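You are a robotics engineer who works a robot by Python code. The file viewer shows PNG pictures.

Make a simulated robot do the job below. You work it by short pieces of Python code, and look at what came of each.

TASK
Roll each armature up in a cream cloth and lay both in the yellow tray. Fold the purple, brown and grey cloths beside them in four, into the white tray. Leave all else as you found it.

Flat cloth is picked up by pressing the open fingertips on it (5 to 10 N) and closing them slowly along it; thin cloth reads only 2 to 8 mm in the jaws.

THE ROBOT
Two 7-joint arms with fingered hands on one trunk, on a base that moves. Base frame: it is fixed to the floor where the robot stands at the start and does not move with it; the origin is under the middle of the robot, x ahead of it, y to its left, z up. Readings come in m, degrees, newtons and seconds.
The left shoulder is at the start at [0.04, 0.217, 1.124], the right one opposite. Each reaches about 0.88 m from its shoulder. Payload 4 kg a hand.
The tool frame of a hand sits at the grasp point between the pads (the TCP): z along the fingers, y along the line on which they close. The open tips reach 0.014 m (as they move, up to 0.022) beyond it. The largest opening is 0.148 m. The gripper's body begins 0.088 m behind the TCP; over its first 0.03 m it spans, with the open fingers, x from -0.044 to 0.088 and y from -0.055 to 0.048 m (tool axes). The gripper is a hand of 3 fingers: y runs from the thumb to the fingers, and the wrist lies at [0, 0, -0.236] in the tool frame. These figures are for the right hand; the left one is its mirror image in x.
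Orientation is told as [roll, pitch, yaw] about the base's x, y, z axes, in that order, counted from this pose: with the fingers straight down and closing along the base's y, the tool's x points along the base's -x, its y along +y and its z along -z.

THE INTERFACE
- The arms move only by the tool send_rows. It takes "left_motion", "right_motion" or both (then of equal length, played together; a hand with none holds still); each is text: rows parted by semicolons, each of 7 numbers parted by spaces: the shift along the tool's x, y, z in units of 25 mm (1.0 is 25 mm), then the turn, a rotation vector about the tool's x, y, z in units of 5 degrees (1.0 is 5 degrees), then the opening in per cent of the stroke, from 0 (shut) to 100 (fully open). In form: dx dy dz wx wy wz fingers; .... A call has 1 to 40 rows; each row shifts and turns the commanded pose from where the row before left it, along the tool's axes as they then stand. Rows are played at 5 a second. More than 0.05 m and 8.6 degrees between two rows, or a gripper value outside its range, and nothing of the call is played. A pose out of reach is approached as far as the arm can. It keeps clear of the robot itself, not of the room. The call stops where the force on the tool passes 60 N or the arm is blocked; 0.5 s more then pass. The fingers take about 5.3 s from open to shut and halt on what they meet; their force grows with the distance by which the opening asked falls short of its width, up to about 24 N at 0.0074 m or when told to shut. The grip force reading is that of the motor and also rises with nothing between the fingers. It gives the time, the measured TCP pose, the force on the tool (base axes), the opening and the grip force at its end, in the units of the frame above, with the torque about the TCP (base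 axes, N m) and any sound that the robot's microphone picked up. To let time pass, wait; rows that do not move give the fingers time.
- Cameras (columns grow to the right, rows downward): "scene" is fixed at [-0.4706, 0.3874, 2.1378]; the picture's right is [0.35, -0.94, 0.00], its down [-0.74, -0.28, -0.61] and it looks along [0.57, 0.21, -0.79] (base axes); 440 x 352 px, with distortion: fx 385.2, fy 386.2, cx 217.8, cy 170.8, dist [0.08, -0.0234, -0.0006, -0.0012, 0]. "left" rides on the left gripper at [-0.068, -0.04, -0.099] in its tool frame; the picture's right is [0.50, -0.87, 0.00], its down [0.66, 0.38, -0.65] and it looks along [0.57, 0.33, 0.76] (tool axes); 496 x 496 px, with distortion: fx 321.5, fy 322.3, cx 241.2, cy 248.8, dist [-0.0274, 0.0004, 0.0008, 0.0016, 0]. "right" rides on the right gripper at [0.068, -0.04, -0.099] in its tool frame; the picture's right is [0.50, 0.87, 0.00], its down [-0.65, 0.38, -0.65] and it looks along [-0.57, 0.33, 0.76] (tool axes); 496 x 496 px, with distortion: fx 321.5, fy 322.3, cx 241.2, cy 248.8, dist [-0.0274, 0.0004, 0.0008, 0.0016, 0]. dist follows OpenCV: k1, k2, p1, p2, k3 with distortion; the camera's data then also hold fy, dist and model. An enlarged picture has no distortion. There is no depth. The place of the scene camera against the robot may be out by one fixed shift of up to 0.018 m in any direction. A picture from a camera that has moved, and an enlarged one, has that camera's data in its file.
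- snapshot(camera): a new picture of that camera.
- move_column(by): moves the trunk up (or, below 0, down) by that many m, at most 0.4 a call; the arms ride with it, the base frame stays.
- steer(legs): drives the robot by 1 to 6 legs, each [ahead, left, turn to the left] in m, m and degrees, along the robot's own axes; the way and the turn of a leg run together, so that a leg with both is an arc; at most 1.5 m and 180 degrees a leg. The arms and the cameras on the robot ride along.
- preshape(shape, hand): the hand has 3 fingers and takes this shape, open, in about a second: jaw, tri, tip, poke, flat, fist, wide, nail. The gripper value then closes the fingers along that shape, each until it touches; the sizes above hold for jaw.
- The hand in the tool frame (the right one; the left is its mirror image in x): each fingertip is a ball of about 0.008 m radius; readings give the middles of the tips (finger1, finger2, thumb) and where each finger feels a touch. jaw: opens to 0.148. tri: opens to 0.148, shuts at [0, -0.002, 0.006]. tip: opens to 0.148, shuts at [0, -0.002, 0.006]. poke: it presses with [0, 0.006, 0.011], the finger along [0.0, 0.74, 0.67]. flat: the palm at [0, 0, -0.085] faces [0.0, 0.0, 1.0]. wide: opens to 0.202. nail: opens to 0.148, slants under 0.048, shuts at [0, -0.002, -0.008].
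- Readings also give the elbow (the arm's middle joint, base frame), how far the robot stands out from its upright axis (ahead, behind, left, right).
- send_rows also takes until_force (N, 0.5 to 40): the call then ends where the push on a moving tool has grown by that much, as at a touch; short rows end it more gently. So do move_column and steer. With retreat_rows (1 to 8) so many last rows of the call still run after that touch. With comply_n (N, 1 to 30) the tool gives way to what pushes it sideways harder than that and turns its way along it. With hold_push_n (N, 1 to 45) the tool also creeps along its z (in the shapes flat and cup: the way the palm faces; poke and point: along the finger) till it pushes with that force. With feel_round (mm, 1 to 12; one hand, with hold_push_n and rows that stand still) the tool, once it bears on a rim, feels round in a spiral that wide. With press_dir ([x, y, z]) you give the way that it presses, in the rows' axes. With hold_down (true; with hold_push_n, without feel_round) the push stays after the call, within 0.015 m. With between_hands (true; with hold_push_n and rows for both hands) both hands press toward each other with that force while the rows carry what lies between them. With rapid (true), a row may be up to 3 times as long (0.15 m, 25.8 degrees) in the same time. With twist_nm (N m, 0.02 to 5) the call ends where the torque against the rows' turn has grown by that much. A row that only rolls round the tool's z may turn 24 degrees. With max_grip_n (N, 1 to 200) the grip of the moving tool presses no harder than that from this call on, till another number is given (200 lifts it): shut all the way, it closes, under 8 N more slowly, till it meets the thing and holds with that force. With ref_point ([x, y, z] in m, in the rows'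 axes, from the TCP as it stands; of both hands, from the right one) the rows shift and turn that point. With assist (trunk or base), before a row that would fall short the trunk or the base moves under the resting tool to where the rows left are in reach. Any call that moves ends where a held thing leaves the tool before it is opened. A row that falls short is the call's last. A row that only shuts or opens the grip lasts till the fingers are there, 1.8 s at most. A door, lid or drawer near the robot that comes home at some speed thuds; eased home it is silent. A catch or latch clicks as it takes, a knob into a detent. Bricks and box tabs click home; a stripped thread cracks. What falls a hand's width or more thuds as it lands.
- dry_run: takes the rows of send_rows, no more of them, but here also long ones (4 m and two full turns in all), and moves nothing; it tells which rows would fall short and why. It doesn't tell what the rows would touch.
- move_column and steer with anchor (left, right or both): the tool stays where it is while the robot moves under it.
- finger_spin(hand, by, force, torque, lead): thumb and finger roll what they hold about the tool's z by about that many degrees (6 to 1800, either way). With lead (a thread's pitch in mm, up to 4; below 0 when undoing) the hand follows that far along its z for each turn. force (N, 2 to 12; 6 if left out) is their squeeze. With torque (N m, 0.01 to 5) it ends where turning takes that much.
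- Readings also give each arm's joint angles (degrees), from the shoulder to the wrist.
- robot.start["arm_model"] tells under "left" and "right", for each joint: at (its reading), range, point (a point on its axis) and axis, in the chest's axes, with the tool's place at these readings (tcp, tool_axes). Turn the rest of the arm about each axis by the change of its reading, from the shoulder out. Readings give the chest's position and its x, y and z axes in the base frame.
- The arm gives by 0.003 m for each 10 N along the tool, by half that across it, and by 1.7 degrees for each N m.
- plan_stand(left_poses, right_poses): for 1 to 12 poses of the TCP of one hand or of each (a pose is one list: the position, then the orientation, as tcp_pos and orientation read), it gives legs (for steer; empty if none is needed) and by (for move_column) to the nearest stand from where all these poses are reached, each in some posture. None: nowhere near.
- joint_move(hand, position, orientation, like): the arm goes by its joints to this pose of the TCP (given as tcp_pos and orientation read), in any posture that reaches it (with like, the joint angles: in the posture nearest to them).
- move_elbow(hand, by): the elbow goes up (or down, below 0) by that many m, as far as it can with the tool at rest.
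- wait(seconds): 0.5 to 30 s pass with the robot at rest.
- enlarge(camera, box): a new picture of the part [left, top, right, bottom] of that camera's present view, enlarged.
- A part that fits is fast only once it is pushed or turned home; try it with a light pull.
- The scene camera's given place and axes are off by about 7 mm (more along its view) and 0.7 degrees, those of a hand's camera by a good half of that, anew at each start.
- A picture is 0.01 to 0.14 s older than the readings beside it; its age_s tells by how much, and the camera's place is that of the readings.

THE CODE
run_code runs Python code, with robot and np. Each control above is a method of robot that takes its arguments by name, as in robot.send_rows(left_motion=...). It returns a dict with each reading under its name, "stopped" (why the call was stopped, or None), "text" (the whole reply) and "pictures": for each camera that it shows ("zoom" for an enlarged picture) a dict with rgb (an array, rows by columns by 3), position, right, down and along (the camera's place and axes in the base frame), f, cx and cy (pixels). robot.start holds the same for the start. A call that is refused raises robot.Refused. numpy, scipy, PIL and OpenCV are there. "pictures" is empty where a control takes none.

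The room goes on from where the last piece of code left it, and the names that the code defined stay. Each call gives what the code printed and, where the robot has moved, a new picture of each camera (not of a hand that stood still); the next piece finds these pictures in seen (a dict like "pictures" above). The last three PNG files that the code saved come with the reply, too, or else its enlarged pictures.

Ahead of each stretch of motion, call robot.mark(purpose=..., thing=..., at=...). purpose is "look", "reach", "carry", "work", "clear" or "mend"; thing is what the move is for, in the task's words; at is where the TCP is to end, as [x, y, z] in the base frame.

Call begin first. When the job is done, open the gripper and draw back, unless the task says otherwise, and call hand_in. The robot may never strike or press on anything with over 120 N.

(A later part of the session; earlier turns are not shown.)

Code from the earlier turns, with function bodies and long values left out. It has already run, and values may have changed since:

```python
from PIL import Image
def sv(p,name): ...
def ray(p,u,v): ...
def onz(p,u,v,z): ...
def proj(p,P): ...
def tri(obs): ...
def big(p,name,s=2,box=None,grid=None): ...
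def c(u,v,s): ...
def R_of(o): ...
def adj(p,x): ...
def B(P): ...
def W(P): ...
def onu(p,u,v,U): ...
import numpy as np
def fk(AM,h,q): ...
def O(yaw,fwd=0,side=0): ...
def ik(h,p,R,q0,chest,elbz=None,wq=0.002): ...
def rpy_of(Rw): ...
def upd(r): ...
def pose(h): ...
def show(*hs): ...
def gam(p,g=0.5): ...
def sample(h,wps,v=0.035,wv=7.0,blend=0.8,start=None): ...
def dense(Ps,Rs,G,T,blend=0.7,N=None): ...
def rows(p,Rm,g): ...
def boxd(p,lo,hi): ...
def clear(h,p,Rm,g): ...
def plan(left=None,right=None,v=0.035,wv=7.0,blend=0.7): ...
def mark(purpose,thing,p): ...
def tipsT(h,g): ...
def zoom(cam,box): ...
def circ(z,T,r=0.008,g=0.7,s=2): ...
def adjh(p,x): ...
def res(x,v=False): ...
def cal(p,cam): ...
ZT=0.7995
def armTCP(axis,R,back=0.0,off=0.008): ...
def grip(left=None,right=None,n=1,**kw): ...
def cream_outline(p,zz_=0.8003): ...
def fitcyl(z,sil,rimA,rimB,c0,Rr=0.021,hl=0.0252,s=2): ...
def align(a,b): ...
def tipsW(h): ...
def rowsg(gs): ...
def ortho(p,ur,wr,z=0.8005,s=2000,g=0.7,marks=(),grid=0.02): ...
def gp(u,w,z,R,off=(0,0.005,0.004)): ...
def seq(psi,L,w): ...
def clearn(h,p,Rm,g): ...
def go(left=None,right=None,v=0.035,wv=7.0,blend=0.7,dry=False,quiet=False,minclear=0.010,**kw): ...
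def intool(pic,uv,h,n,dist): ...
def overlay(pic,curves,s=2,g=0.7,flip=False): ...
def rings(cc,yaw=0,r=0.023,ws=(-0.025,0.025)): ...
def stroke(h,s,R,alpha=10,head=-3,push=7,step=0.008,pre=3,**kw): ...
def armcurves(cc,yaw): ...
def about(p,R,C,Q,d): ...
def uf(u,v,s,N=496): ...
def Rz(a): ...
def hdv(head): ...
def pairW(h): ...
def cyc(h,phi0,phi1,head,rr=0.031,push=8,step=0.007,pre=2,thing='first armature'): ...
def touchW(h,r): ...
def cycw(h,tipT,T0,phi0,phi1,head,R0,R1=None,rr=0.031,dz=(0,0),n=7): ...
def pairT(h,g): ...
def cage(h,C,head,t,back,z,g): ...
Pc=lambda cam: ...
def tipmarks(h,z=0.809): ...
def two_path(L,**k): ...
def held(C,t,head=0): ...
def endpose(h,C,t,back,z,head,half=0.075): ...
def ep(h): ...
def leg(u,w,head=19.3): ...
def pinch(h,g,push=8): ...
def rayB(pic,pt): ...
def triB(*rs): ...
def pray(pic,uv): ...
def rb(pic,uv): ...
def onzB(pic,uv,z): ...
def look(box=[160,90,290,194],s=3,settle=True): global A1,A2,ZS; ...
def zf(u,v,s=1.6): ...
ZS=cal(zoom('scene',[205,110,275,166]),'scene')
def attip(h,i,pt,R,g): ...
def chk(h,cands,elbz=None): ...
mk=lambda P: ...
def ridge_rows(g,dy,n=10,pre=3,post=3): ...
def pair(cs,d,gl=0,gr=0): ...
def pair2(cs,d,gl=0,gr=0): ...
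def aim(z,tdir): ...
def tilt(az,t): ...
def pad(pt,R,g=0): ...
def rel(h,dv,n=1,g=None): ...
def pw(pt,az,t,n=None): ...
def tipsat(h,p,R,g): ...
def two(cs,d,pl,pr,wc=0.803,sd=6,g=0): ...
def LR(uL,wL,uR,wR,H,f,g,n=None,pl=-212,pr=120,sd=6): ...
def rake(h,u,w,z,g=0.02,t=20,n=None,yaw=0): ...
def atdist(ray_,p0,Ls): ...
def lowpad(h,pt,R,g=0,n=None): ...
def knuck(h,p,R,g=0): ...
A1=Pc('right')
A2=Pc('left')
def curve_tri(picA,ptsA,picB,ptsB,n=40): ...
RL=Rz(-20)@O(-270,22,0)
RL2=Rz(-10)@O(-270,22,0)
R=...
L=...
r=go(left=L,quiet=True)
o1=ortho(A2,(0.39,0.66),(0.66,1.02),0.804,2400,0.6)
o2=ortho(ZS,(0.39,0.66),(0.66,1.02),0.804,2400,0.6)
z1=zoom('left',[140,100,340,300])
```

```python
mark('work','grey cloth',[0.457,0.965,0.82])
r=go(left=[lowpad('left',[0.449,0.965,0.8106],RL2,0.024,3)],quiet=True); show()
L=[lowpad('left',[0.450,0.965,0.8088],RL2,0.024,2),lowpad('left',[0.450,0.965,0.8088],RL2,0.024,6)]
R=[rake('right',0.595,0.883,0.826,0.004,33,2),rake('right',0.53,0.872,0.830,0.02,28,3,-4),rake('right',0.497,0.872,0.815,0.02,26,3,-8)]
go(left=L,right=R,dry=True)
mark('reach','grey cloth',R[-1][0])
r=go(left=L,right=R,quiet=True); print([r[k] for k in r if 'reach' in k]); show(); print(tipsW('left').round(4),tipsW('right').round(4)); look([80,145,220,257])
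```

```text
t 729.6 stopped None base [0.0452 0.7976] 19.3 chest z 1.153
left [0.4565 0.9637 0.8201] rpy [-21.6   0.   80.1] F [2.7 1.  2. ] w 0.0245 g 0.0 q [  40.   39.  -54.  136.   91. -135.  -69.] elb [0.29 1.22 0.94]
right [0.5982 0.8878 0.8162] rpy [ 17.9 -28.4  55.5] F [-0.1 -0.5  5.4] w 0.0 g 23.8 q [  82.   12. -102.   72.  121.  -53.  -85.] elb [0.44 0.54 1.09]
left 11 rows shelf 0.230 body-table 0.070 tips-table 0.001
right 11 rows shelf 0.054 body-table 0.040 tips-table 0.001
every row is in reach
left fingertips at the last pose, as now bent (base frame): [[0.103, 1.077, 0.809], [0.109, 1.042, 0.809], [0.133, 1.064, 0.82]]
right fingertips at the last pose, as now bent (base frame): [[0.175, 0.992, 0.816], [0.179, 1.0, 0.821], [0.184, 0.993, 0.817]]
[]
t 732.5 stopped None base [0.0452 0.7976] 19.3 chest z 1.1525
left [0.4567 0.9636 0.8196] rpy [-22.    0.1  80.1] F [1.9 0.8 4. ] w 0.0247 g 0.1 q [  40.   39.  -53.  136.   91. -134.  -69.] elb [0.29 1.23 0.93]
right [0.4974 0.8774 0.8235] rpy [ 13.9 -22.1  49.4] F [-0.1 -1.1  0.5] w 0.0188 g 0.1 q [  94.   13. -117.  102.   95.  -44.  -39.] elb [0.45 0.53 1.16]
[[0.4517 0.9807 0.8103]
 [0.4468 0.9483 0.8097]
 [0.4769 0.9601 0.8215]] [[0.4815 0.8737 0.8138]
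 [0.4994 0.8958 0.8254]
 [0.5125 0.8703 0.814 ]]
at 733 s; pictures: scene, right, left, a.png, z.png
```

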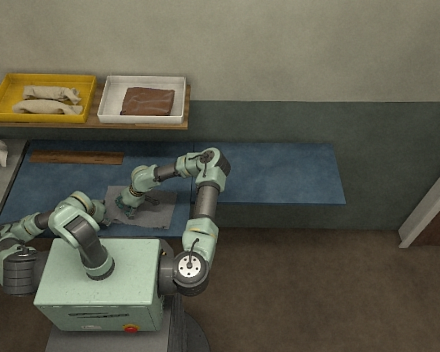

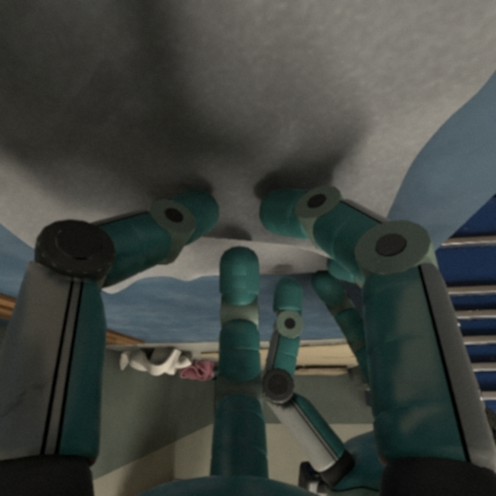

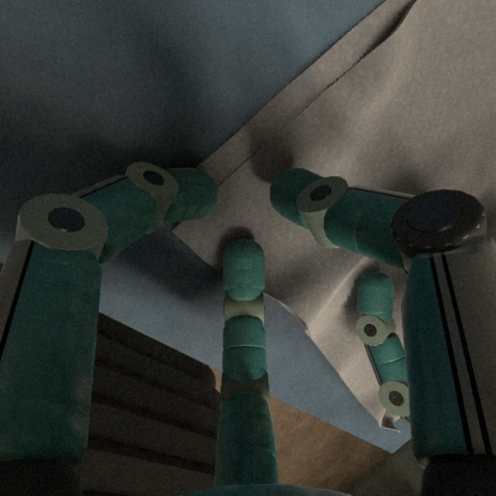

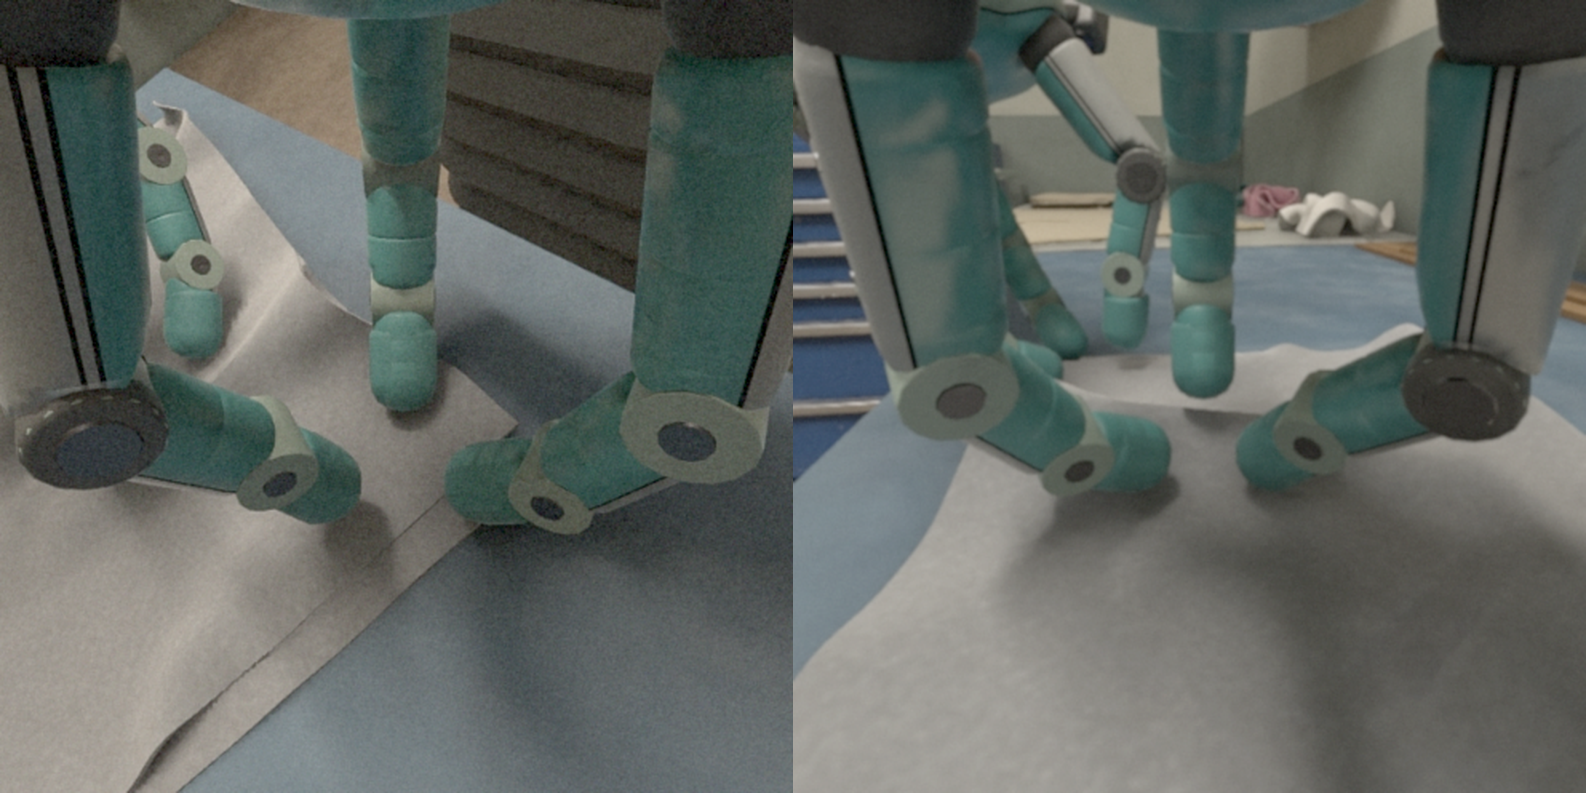

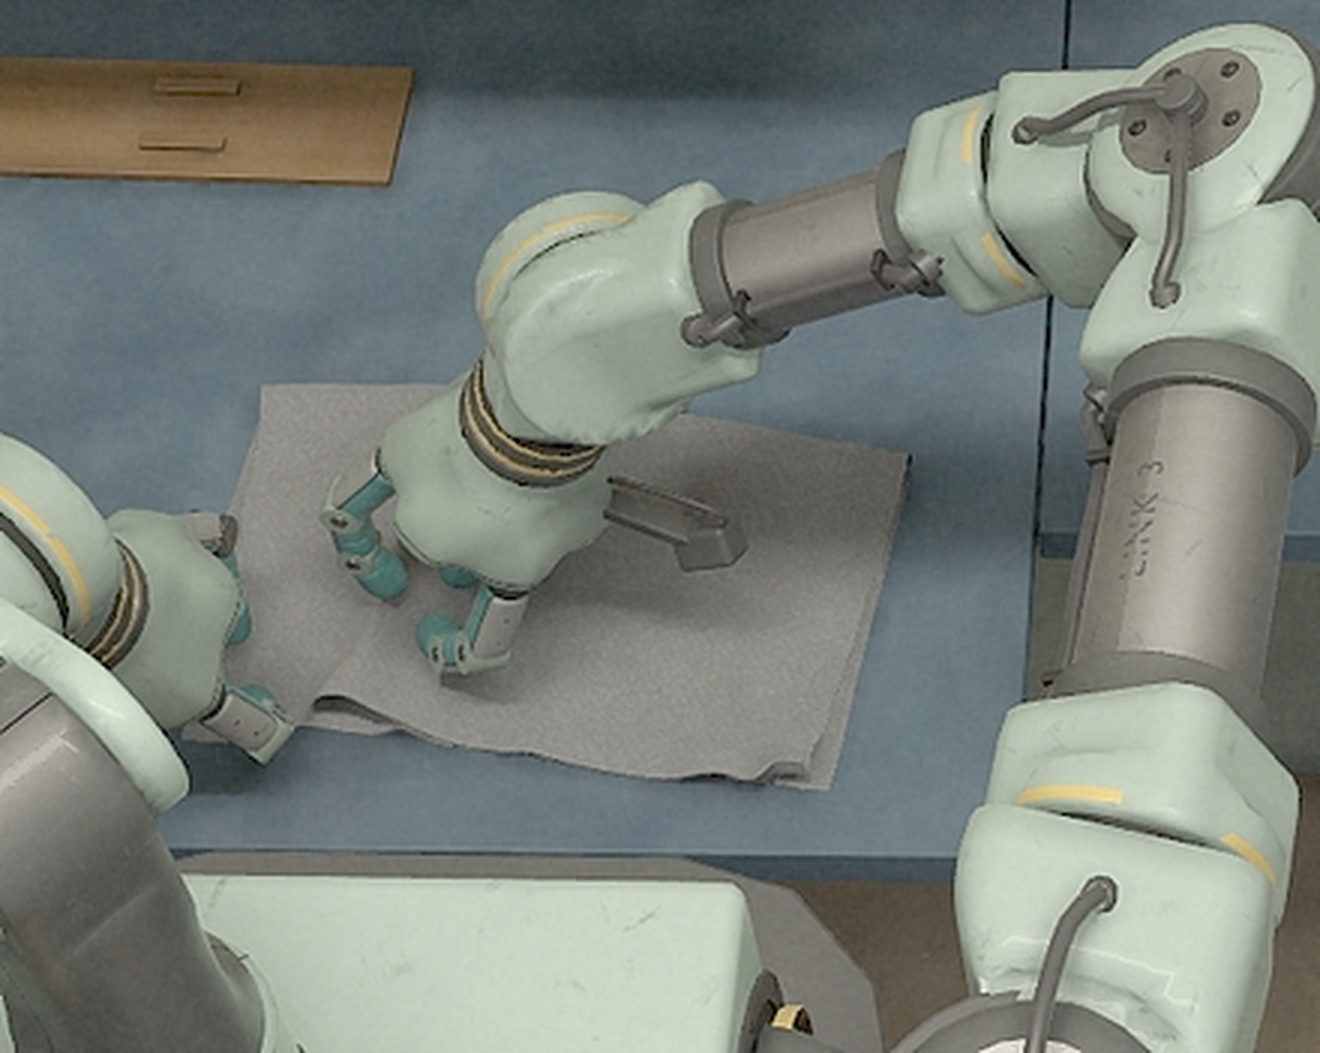

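```python
mark('work','grey cloth',[0.445,0.715,0.82])
r=go(left=[lowpad('left',[0.450,0.965,0.8074],RL2,0.024,3)],right=[rake('right',0.478,0.868,0.8122,0.02,24,3,-8)],quiet=True); show()
R=[rake('right',0.472,0.855,0.8106,0.02,23,2,-8),rake('right',0.455,0.78,0.8106,0.02,21,7,-8),rake('right',0.441,0.706,0.8106,0.02,20,8,-8)]
r=go(right=R,quiet=True); print([r[k] for k in r if 'reach' in k]); show(); print(tipsW('left').round(4),tipsW('right').round(4)); look([80,145,220,257])
o1=ortho(A2,(0.39,0.66),(0.66,1.02),0.804,2400,0.6); o2=ortho(ZS,(0.39,0.66),(0.66,1.02),0.804,2400,0.6)
Image.fromarray(np.hstack([o1,o2])).save('b.png')
```

```text
t 734.9 stopped None base [0.0452 0.7976] 19.3 chest z 1.1525
left [0.4568 0.9639 0.8193] rpy [-22.    0.3  80.1] F [ 0.3  0.1 10.7] w 0.0245 g 0.1 q [  39.   39.  -53.  136.   90. -134.  -70.] elb [0.29 1.23 0.93]
right [0.4797 0.874  0.8205] rpy [ 12.5 -20.4  49.7] F [-0.3 -0.8  0.1] w 0.019 g 0.0 q [  95.   12. -118.  105.   92.  -45.  -33.] elb [0.45 0.53 1.17]
[]
t 739.4 stopped None base [0.0452 0.7976] 19.3 chest z 1.1483
left [0.4568 0.9631 0.8194] rpy [-22.1   0.2  80.1] F [ 0.5  0.2 11.9] w 0.0245 g 0.1 q [  40.   39.  -53.  137.   91. -134.  -69.] elb [0.29 1.23 0.93]
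right [0.4417 0.7116 0.8201] rpy [ 10.3 -17.4  50.2] F [-0.4 -0.2  0.3] w 0.0205 g 0.0 q [ 100.   34. -127.  124.   87.  -46.  -37.] elb [0.4  0.39 1.19]
[[0.453  0.9824 0.81  ]
 [0.4468 0.9461 0.8103]
 [0.477  0.9595 0.8214]] [[0.4257 0.7071 0.811 ]
 [0.4442 0.7303 0.8207]
 [0.4567 0.7034 0.8112]]
at 739 s; pictures: scene, right, a.png, z.png, b.png
```

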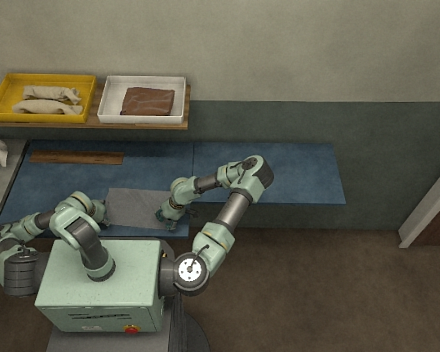

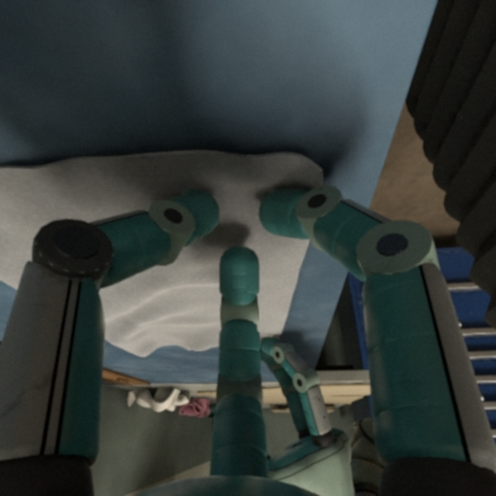

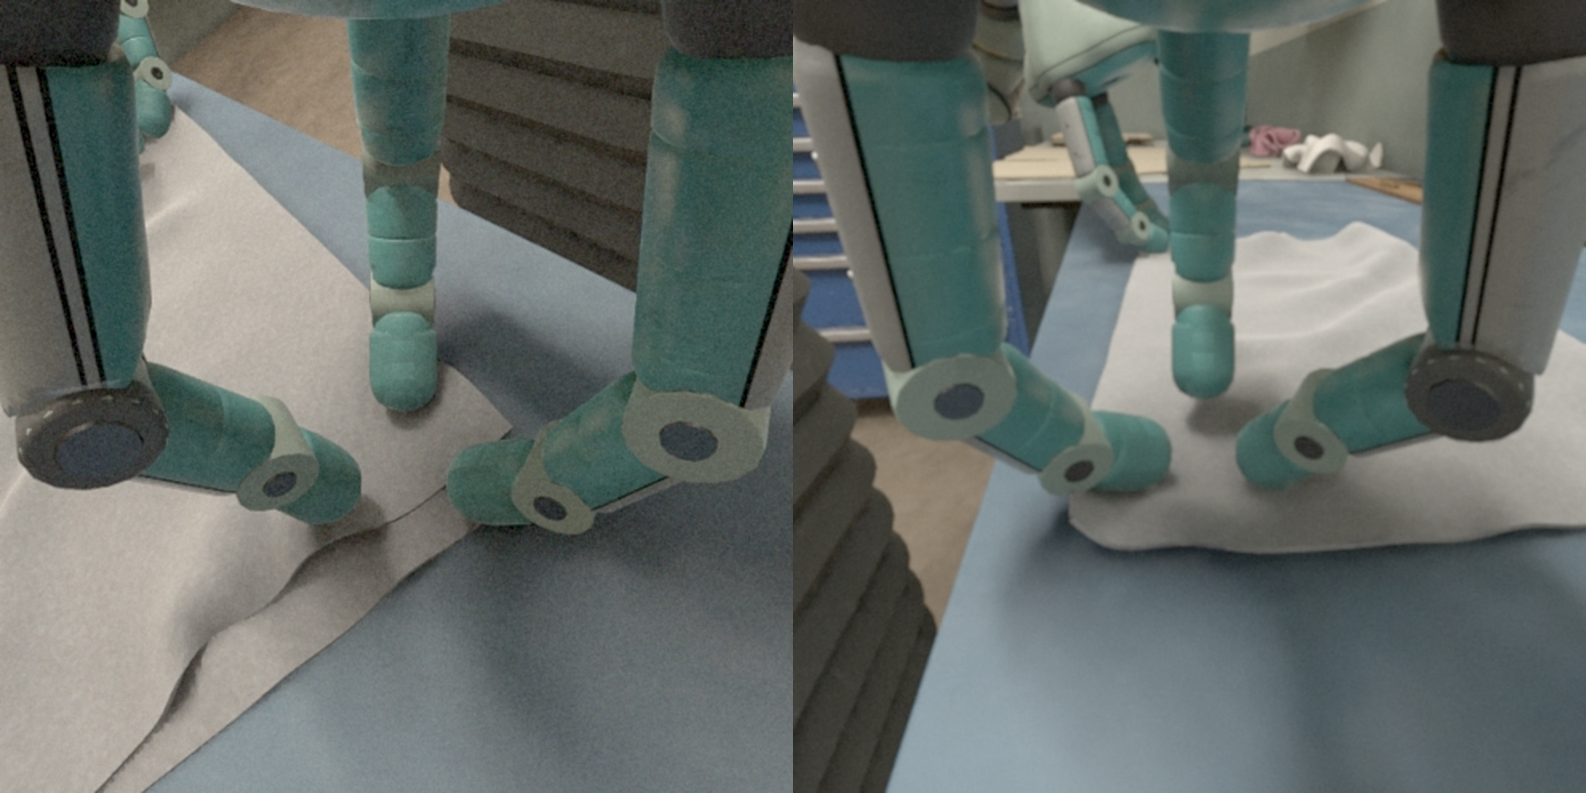

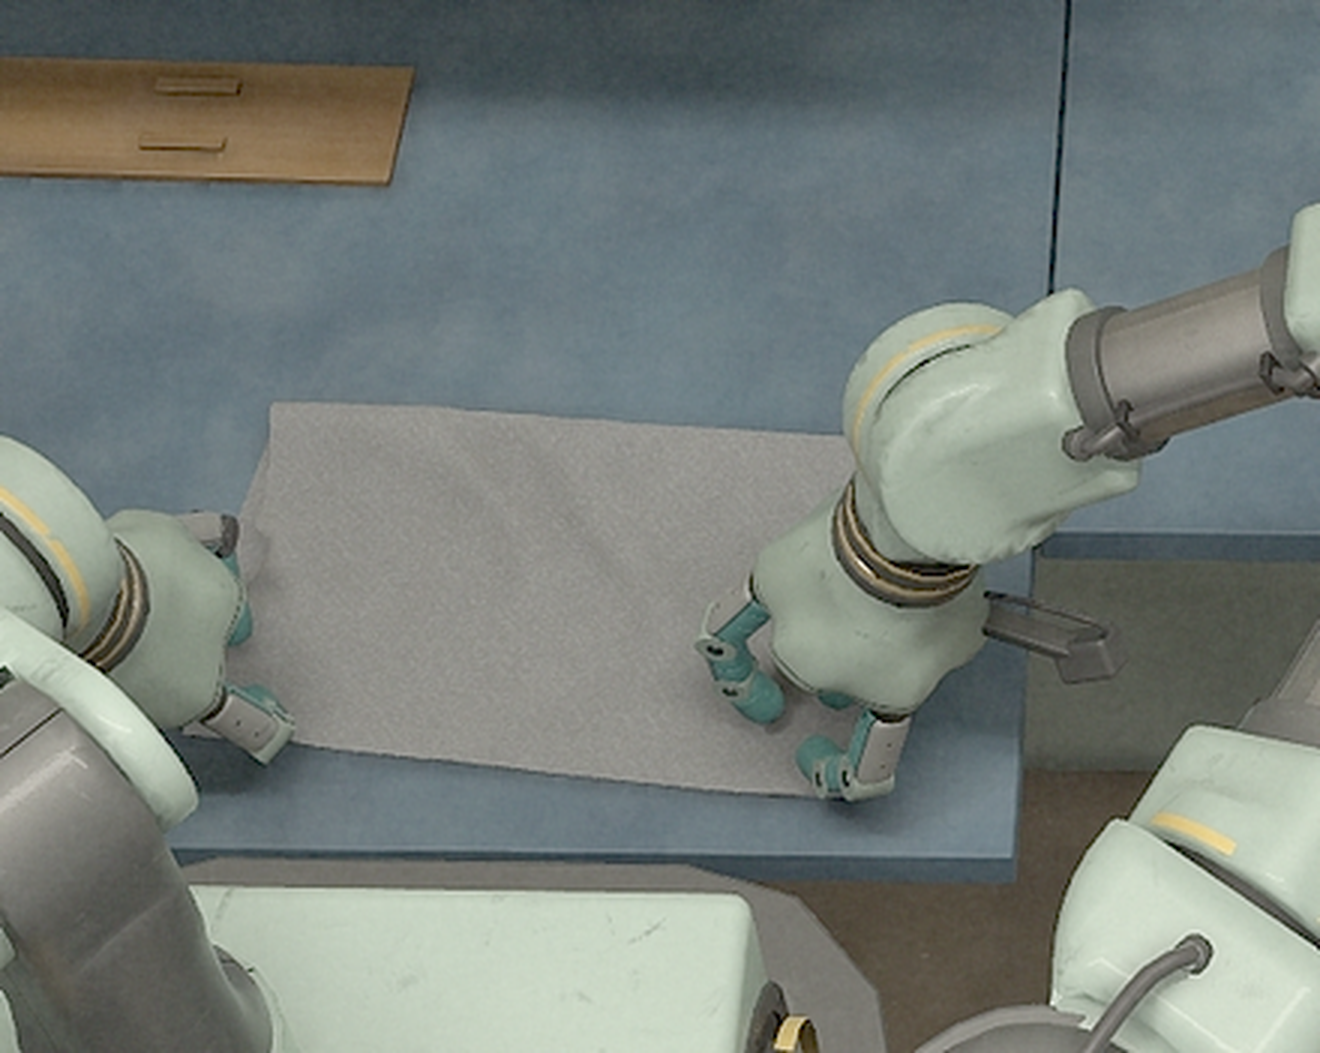

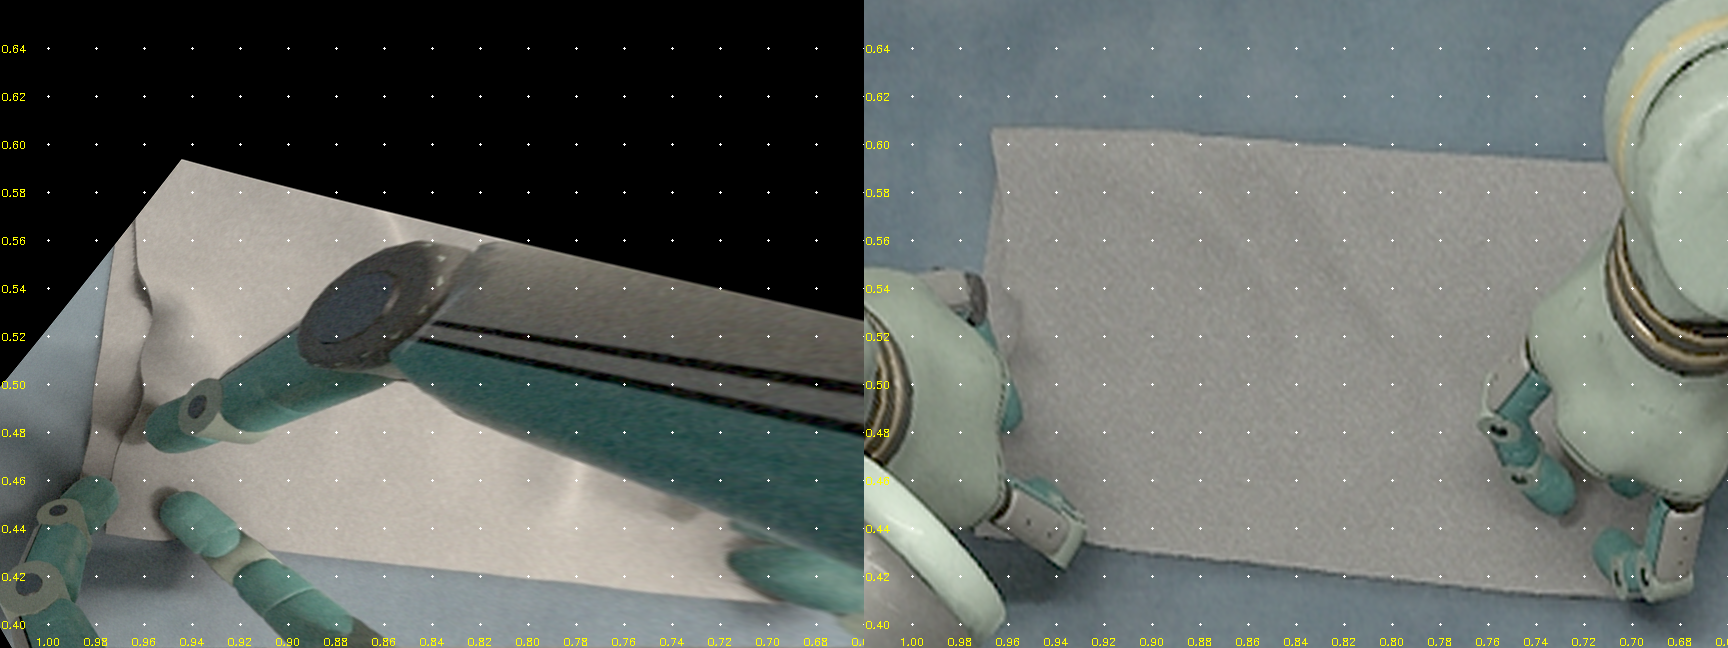

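```python
ang=-4.5
L=[lowpad('left',[0.450,0.966,0.826],RL2,0.026,2),([0.447,0.93,0.868],O(-225,12,0),0.04,8),([0.440,0.865,0.868],O(-150,8,0),0.055,11),([0.440,0.842,0.850],O(ang-90,4,0),0.06,9)]
R=[rake('right',0.440,0.690,0.8125,0.02,20,2,-8),rake('right',0.455,0.688,0.84,0.026,18,3,-6),([0.53,0.73,0.868],O(70,6,8),0.045,10),([0.59,0.80,0.862],O(80,8,2),0.06,9),([0.598,0.824,0.848],O(ang+90,6,0),0.06,6)]
go(left=L,right=R,dry=True)
```

```text
left 33 rows shelf 0.168 body-table 0.071 tips-table 0.003
right 33 rows shelf 0.027 body-table 0.071 tips-table 0.004
every row is in reach
left fingertips at the last pose, as now bent (base frame): [[0.151, 0.926, 0.84], [0.142, 0.96, 0.84], [0.118, 0.935, 0.838]]
right fingertips at the last pose, as now bent (base frame): [[0.288, 0.958, 0.84], [0.279, 0.989, 0.84], [0.309, 0.98, 0.843]]
at 739 s; pictures: scene
```

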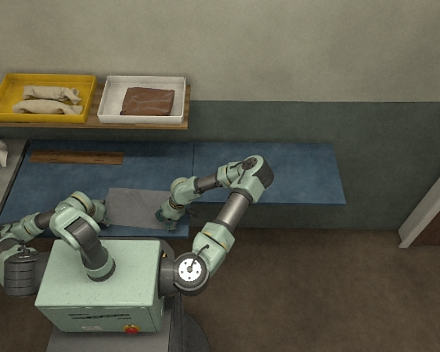

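```python
mark('reach','grey cloth',[0.447,0.95,0.868])
L=[lowpad('left',[0.450,0.965,0.8085],RL2,0.024,3),lowpad('left',[0.450,0.966,0.826],RL2,0.026,3),([0.449,0.95,0.870],O(-255,14,0),0.035,5)]
R=[rake('right',0.439,0.688,0.8106,0.02,20,3,-8),rake('right',0.442,0.684,0.826,0.024,19,3,-7),([0.475,0.70,0.868],O(60,3,14),0.035,5)]
r=go(left=L,right=R,quiet=True); print([r[k] for k in r if 'reach' in k]); show(); look([80,145,220,257])
o1=ortho(A2,(0.39,0.66),(0.66,1.02),0.803,2400,0.6); o2=ortho(A1,(0.39,0.66),(0.66,1.02),0.803,2400,0.7)
Image.fromarray(np.hstack([o1,o2])).save('b.png')
```

```text
[]
t 742.7 stopped None base [0.0452 0.7976] 19.3 chest z 1.1483
left [0.4491 0.9507 0.8662] rpy [-13.4   3.2 104.4] F [0.3 0.5 0. ] w 0.0333 g 0.0 q [  63.   38.  -69.  134.  114. -136.  -28.] elb [0.36 1.22 1.02]
right [0.4748 0.7001 0.8675] rpy [  4.4 -13.4  59.1] F [-0.8 -0.1 -0.4] w 0.0342 g 0.1 q [ 108.   32. -125.  120.  104.  -54.  -52.] elb [0.39 0.41 1.23]
at 743 s; pictures: scene, right, left, a.png, z.png, b.png
```

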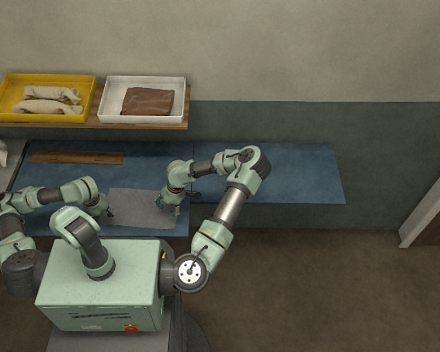

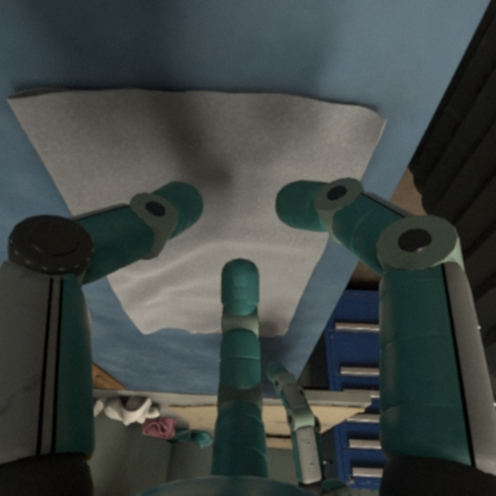

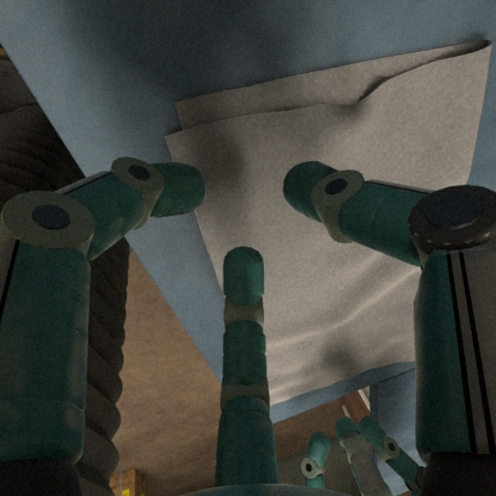

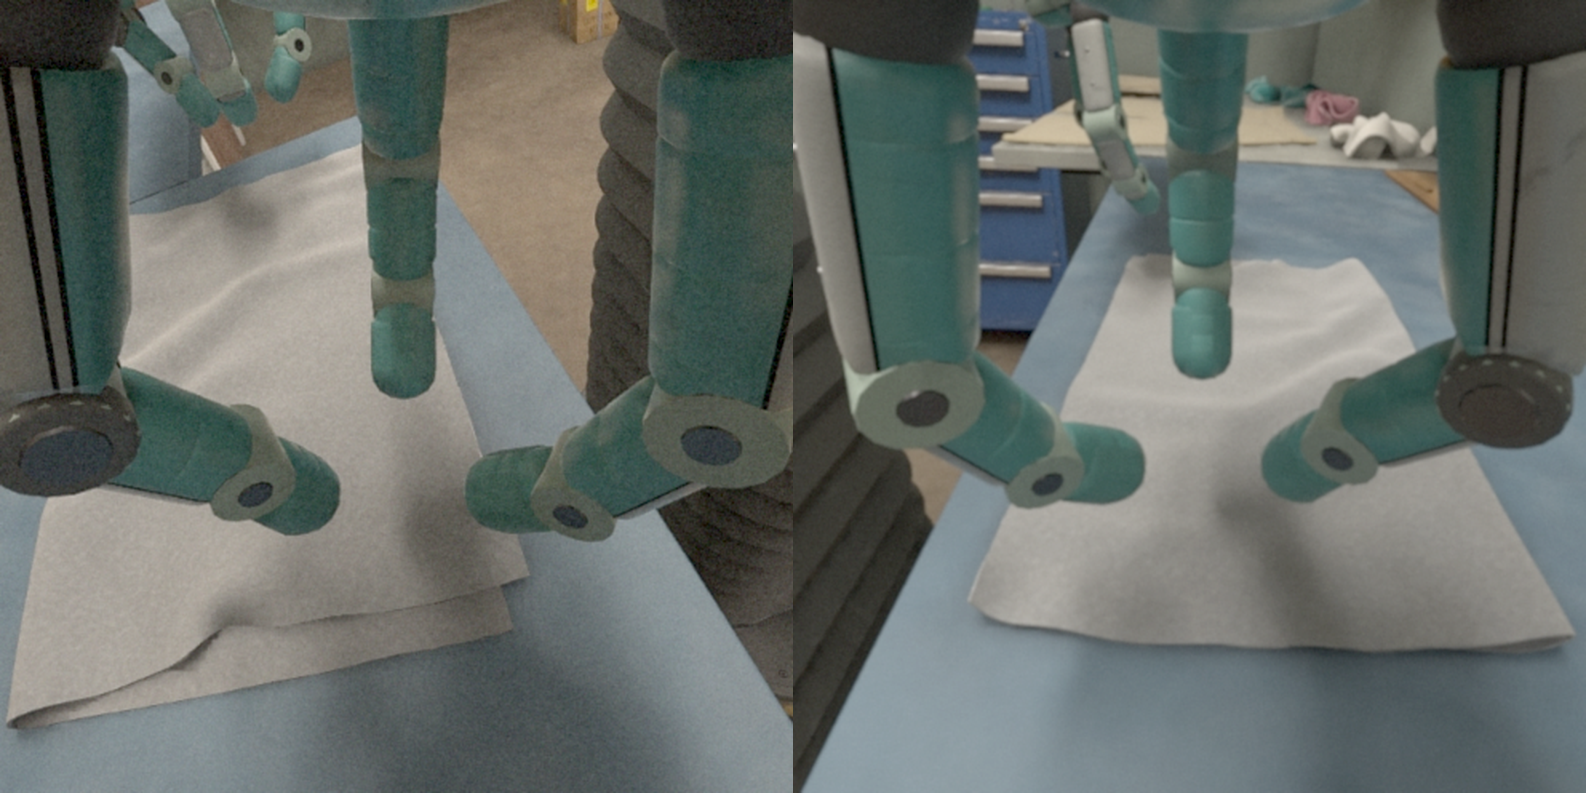

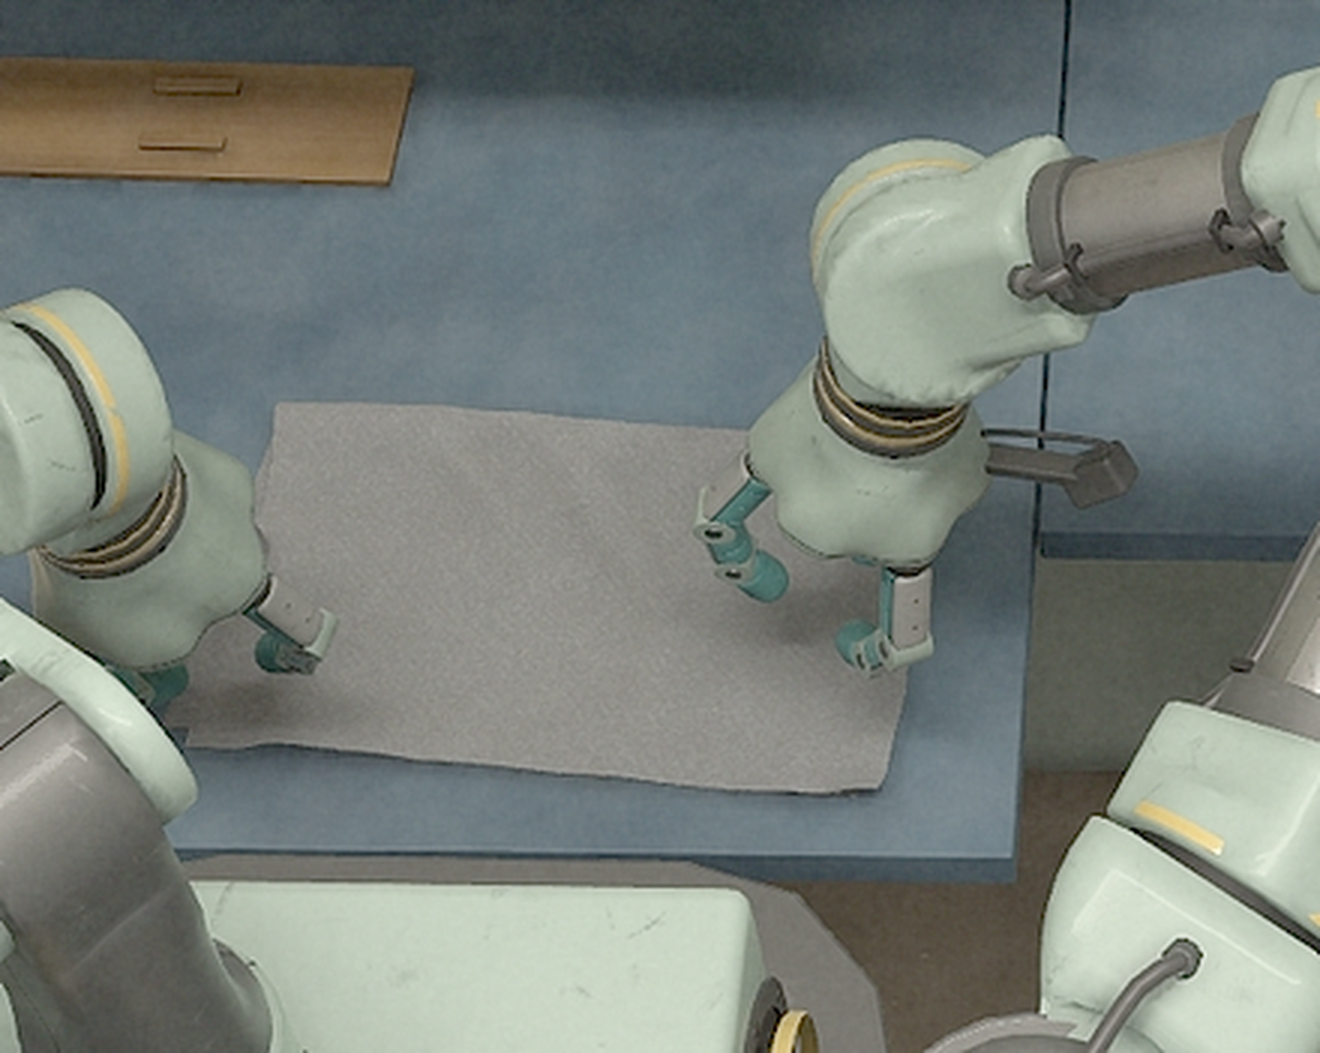

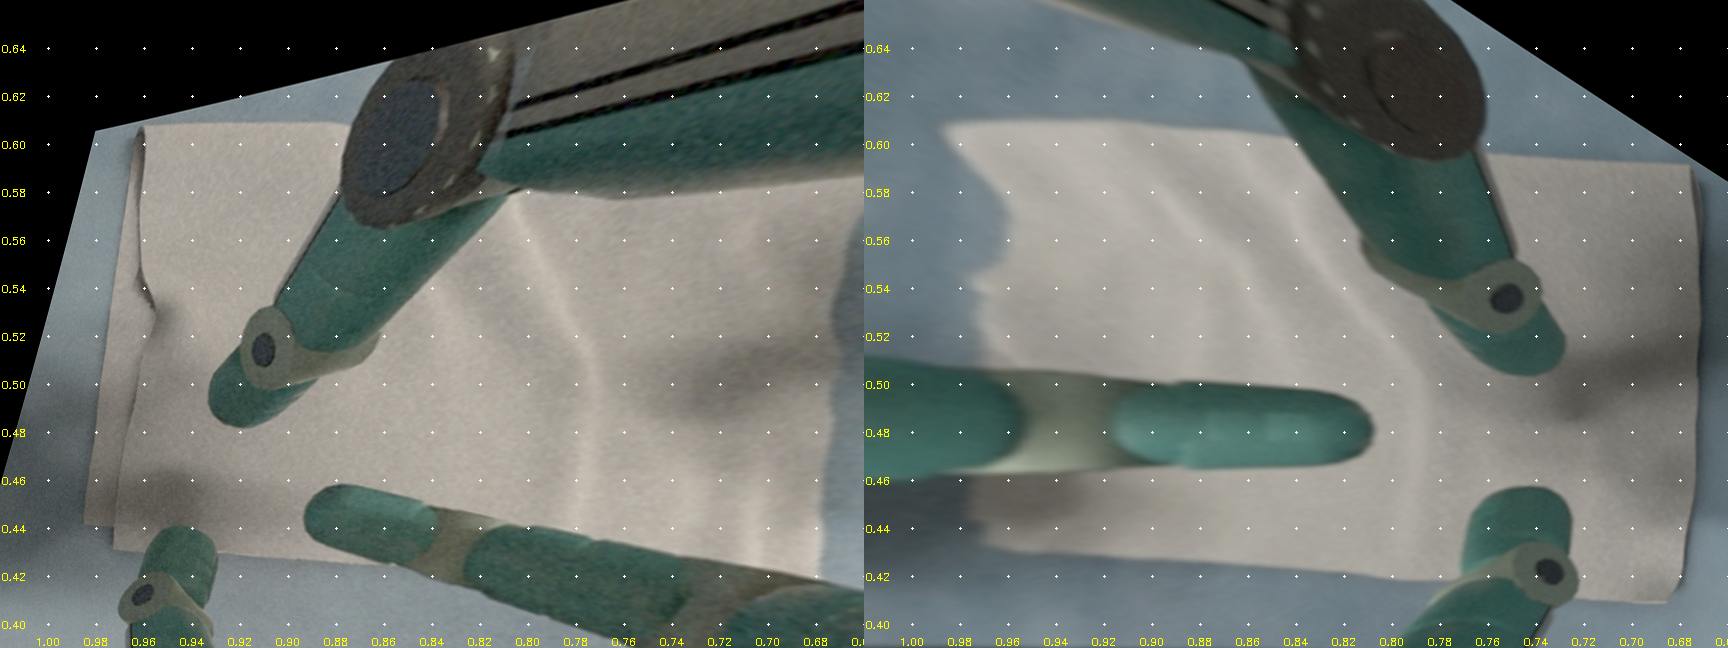

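```python
ang=-4.5
L=[([0.445,0.90,0.872],O(-195,9,0),0.045,9),([0.440,0.850,0.862],O(-130,5,0),0.058,10),([0.438,0.833,0.838],O(ang-90,1,0),0.06,6),([0.438,0.832,ZT+0.022],O(ang-90),0.06,2)]
R=[([0.53,0.735,0.868],O(70,6,8),0.045,9),([0.588,0.795,0.855],O(80,6,2),0.058,10),([0.602,0.817,0.834],O(ang+90,2,0),0.06,6),([0.603,0.818,ZT+0.024],O(ang+90),0.06,2)]
go(left=L,right=R,dry=True)
mark('reach','grey cloth',L[-1][0])
r=go(left=L,right=R,quiet=True); print([r[k] for k in r if 'reach' in k]); show(); print(tipsW('left').round(4),tipsW('right').round(4)); look([80,145,220,257])
o1=ortho(A2,(0.38,0.66),(0.66,1.02),0.803,2400,0.6,marks=tipsW('left')); o2=ortho(A1,(0.38,0.66),(0.66,1.02),0.803,2400,0.7,marks=tipsW('right'))
Image.fromarray(np.hstack([o1,o2])).save('b.png')
```

```text
left 30 rows shelf 0.160 body-table 0.082 tips-table 0.008
right 30 rows shelf 0.019 body-table 0.084 tips-table 0.010
every row is in reach
left fingertips at the last pose, as now bent (base frame): [[0.157, 0.912, 0.815], [0.145, 0.953, 0.815], [0.114, 0.923, 0.815]]
right fingertips at the last pose, as now bent (base frame): [[0.291, 0.947, 0.818], [0.28, 0.989, 0.818], [0.322, 0.978, 0.817]]
[]
t 749.8 stopped None base [0.0452 0.7976] 19.3 chest z 1.1485
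left [0.4382 0.8316 0.8208] rpy [  0.6  -0.2 -94.5] F [-0.3  0.   0.8] w 0.0583 g 0.0 q [  79.   20.  -94.  115.  110. -106.  125.] elb [0.43 1.11 1.08]
right [0.6024 0.8182 0.8234] rpy [-0.1 -0.1 85.6] F [-0.1 -0.5 -0.2] w 0.0572 g 0.0 q [  95.    0. -118.   67.  128.  -78.  -92.] elb [0.45 0.6  1.16]
[[0.4539 0.7983 0.8155]
 [0.4598 0.8635 0.8152]
 [0.4002 0.8345 0.8143]] [[0.5815 0.7876 0.8177]
 [0.5869 0.8513 0.8167]
 [0.6403 0.8152 0.8173]]
at 750 s; pictures: scene, right, left, a.png, z.png, b.png
```

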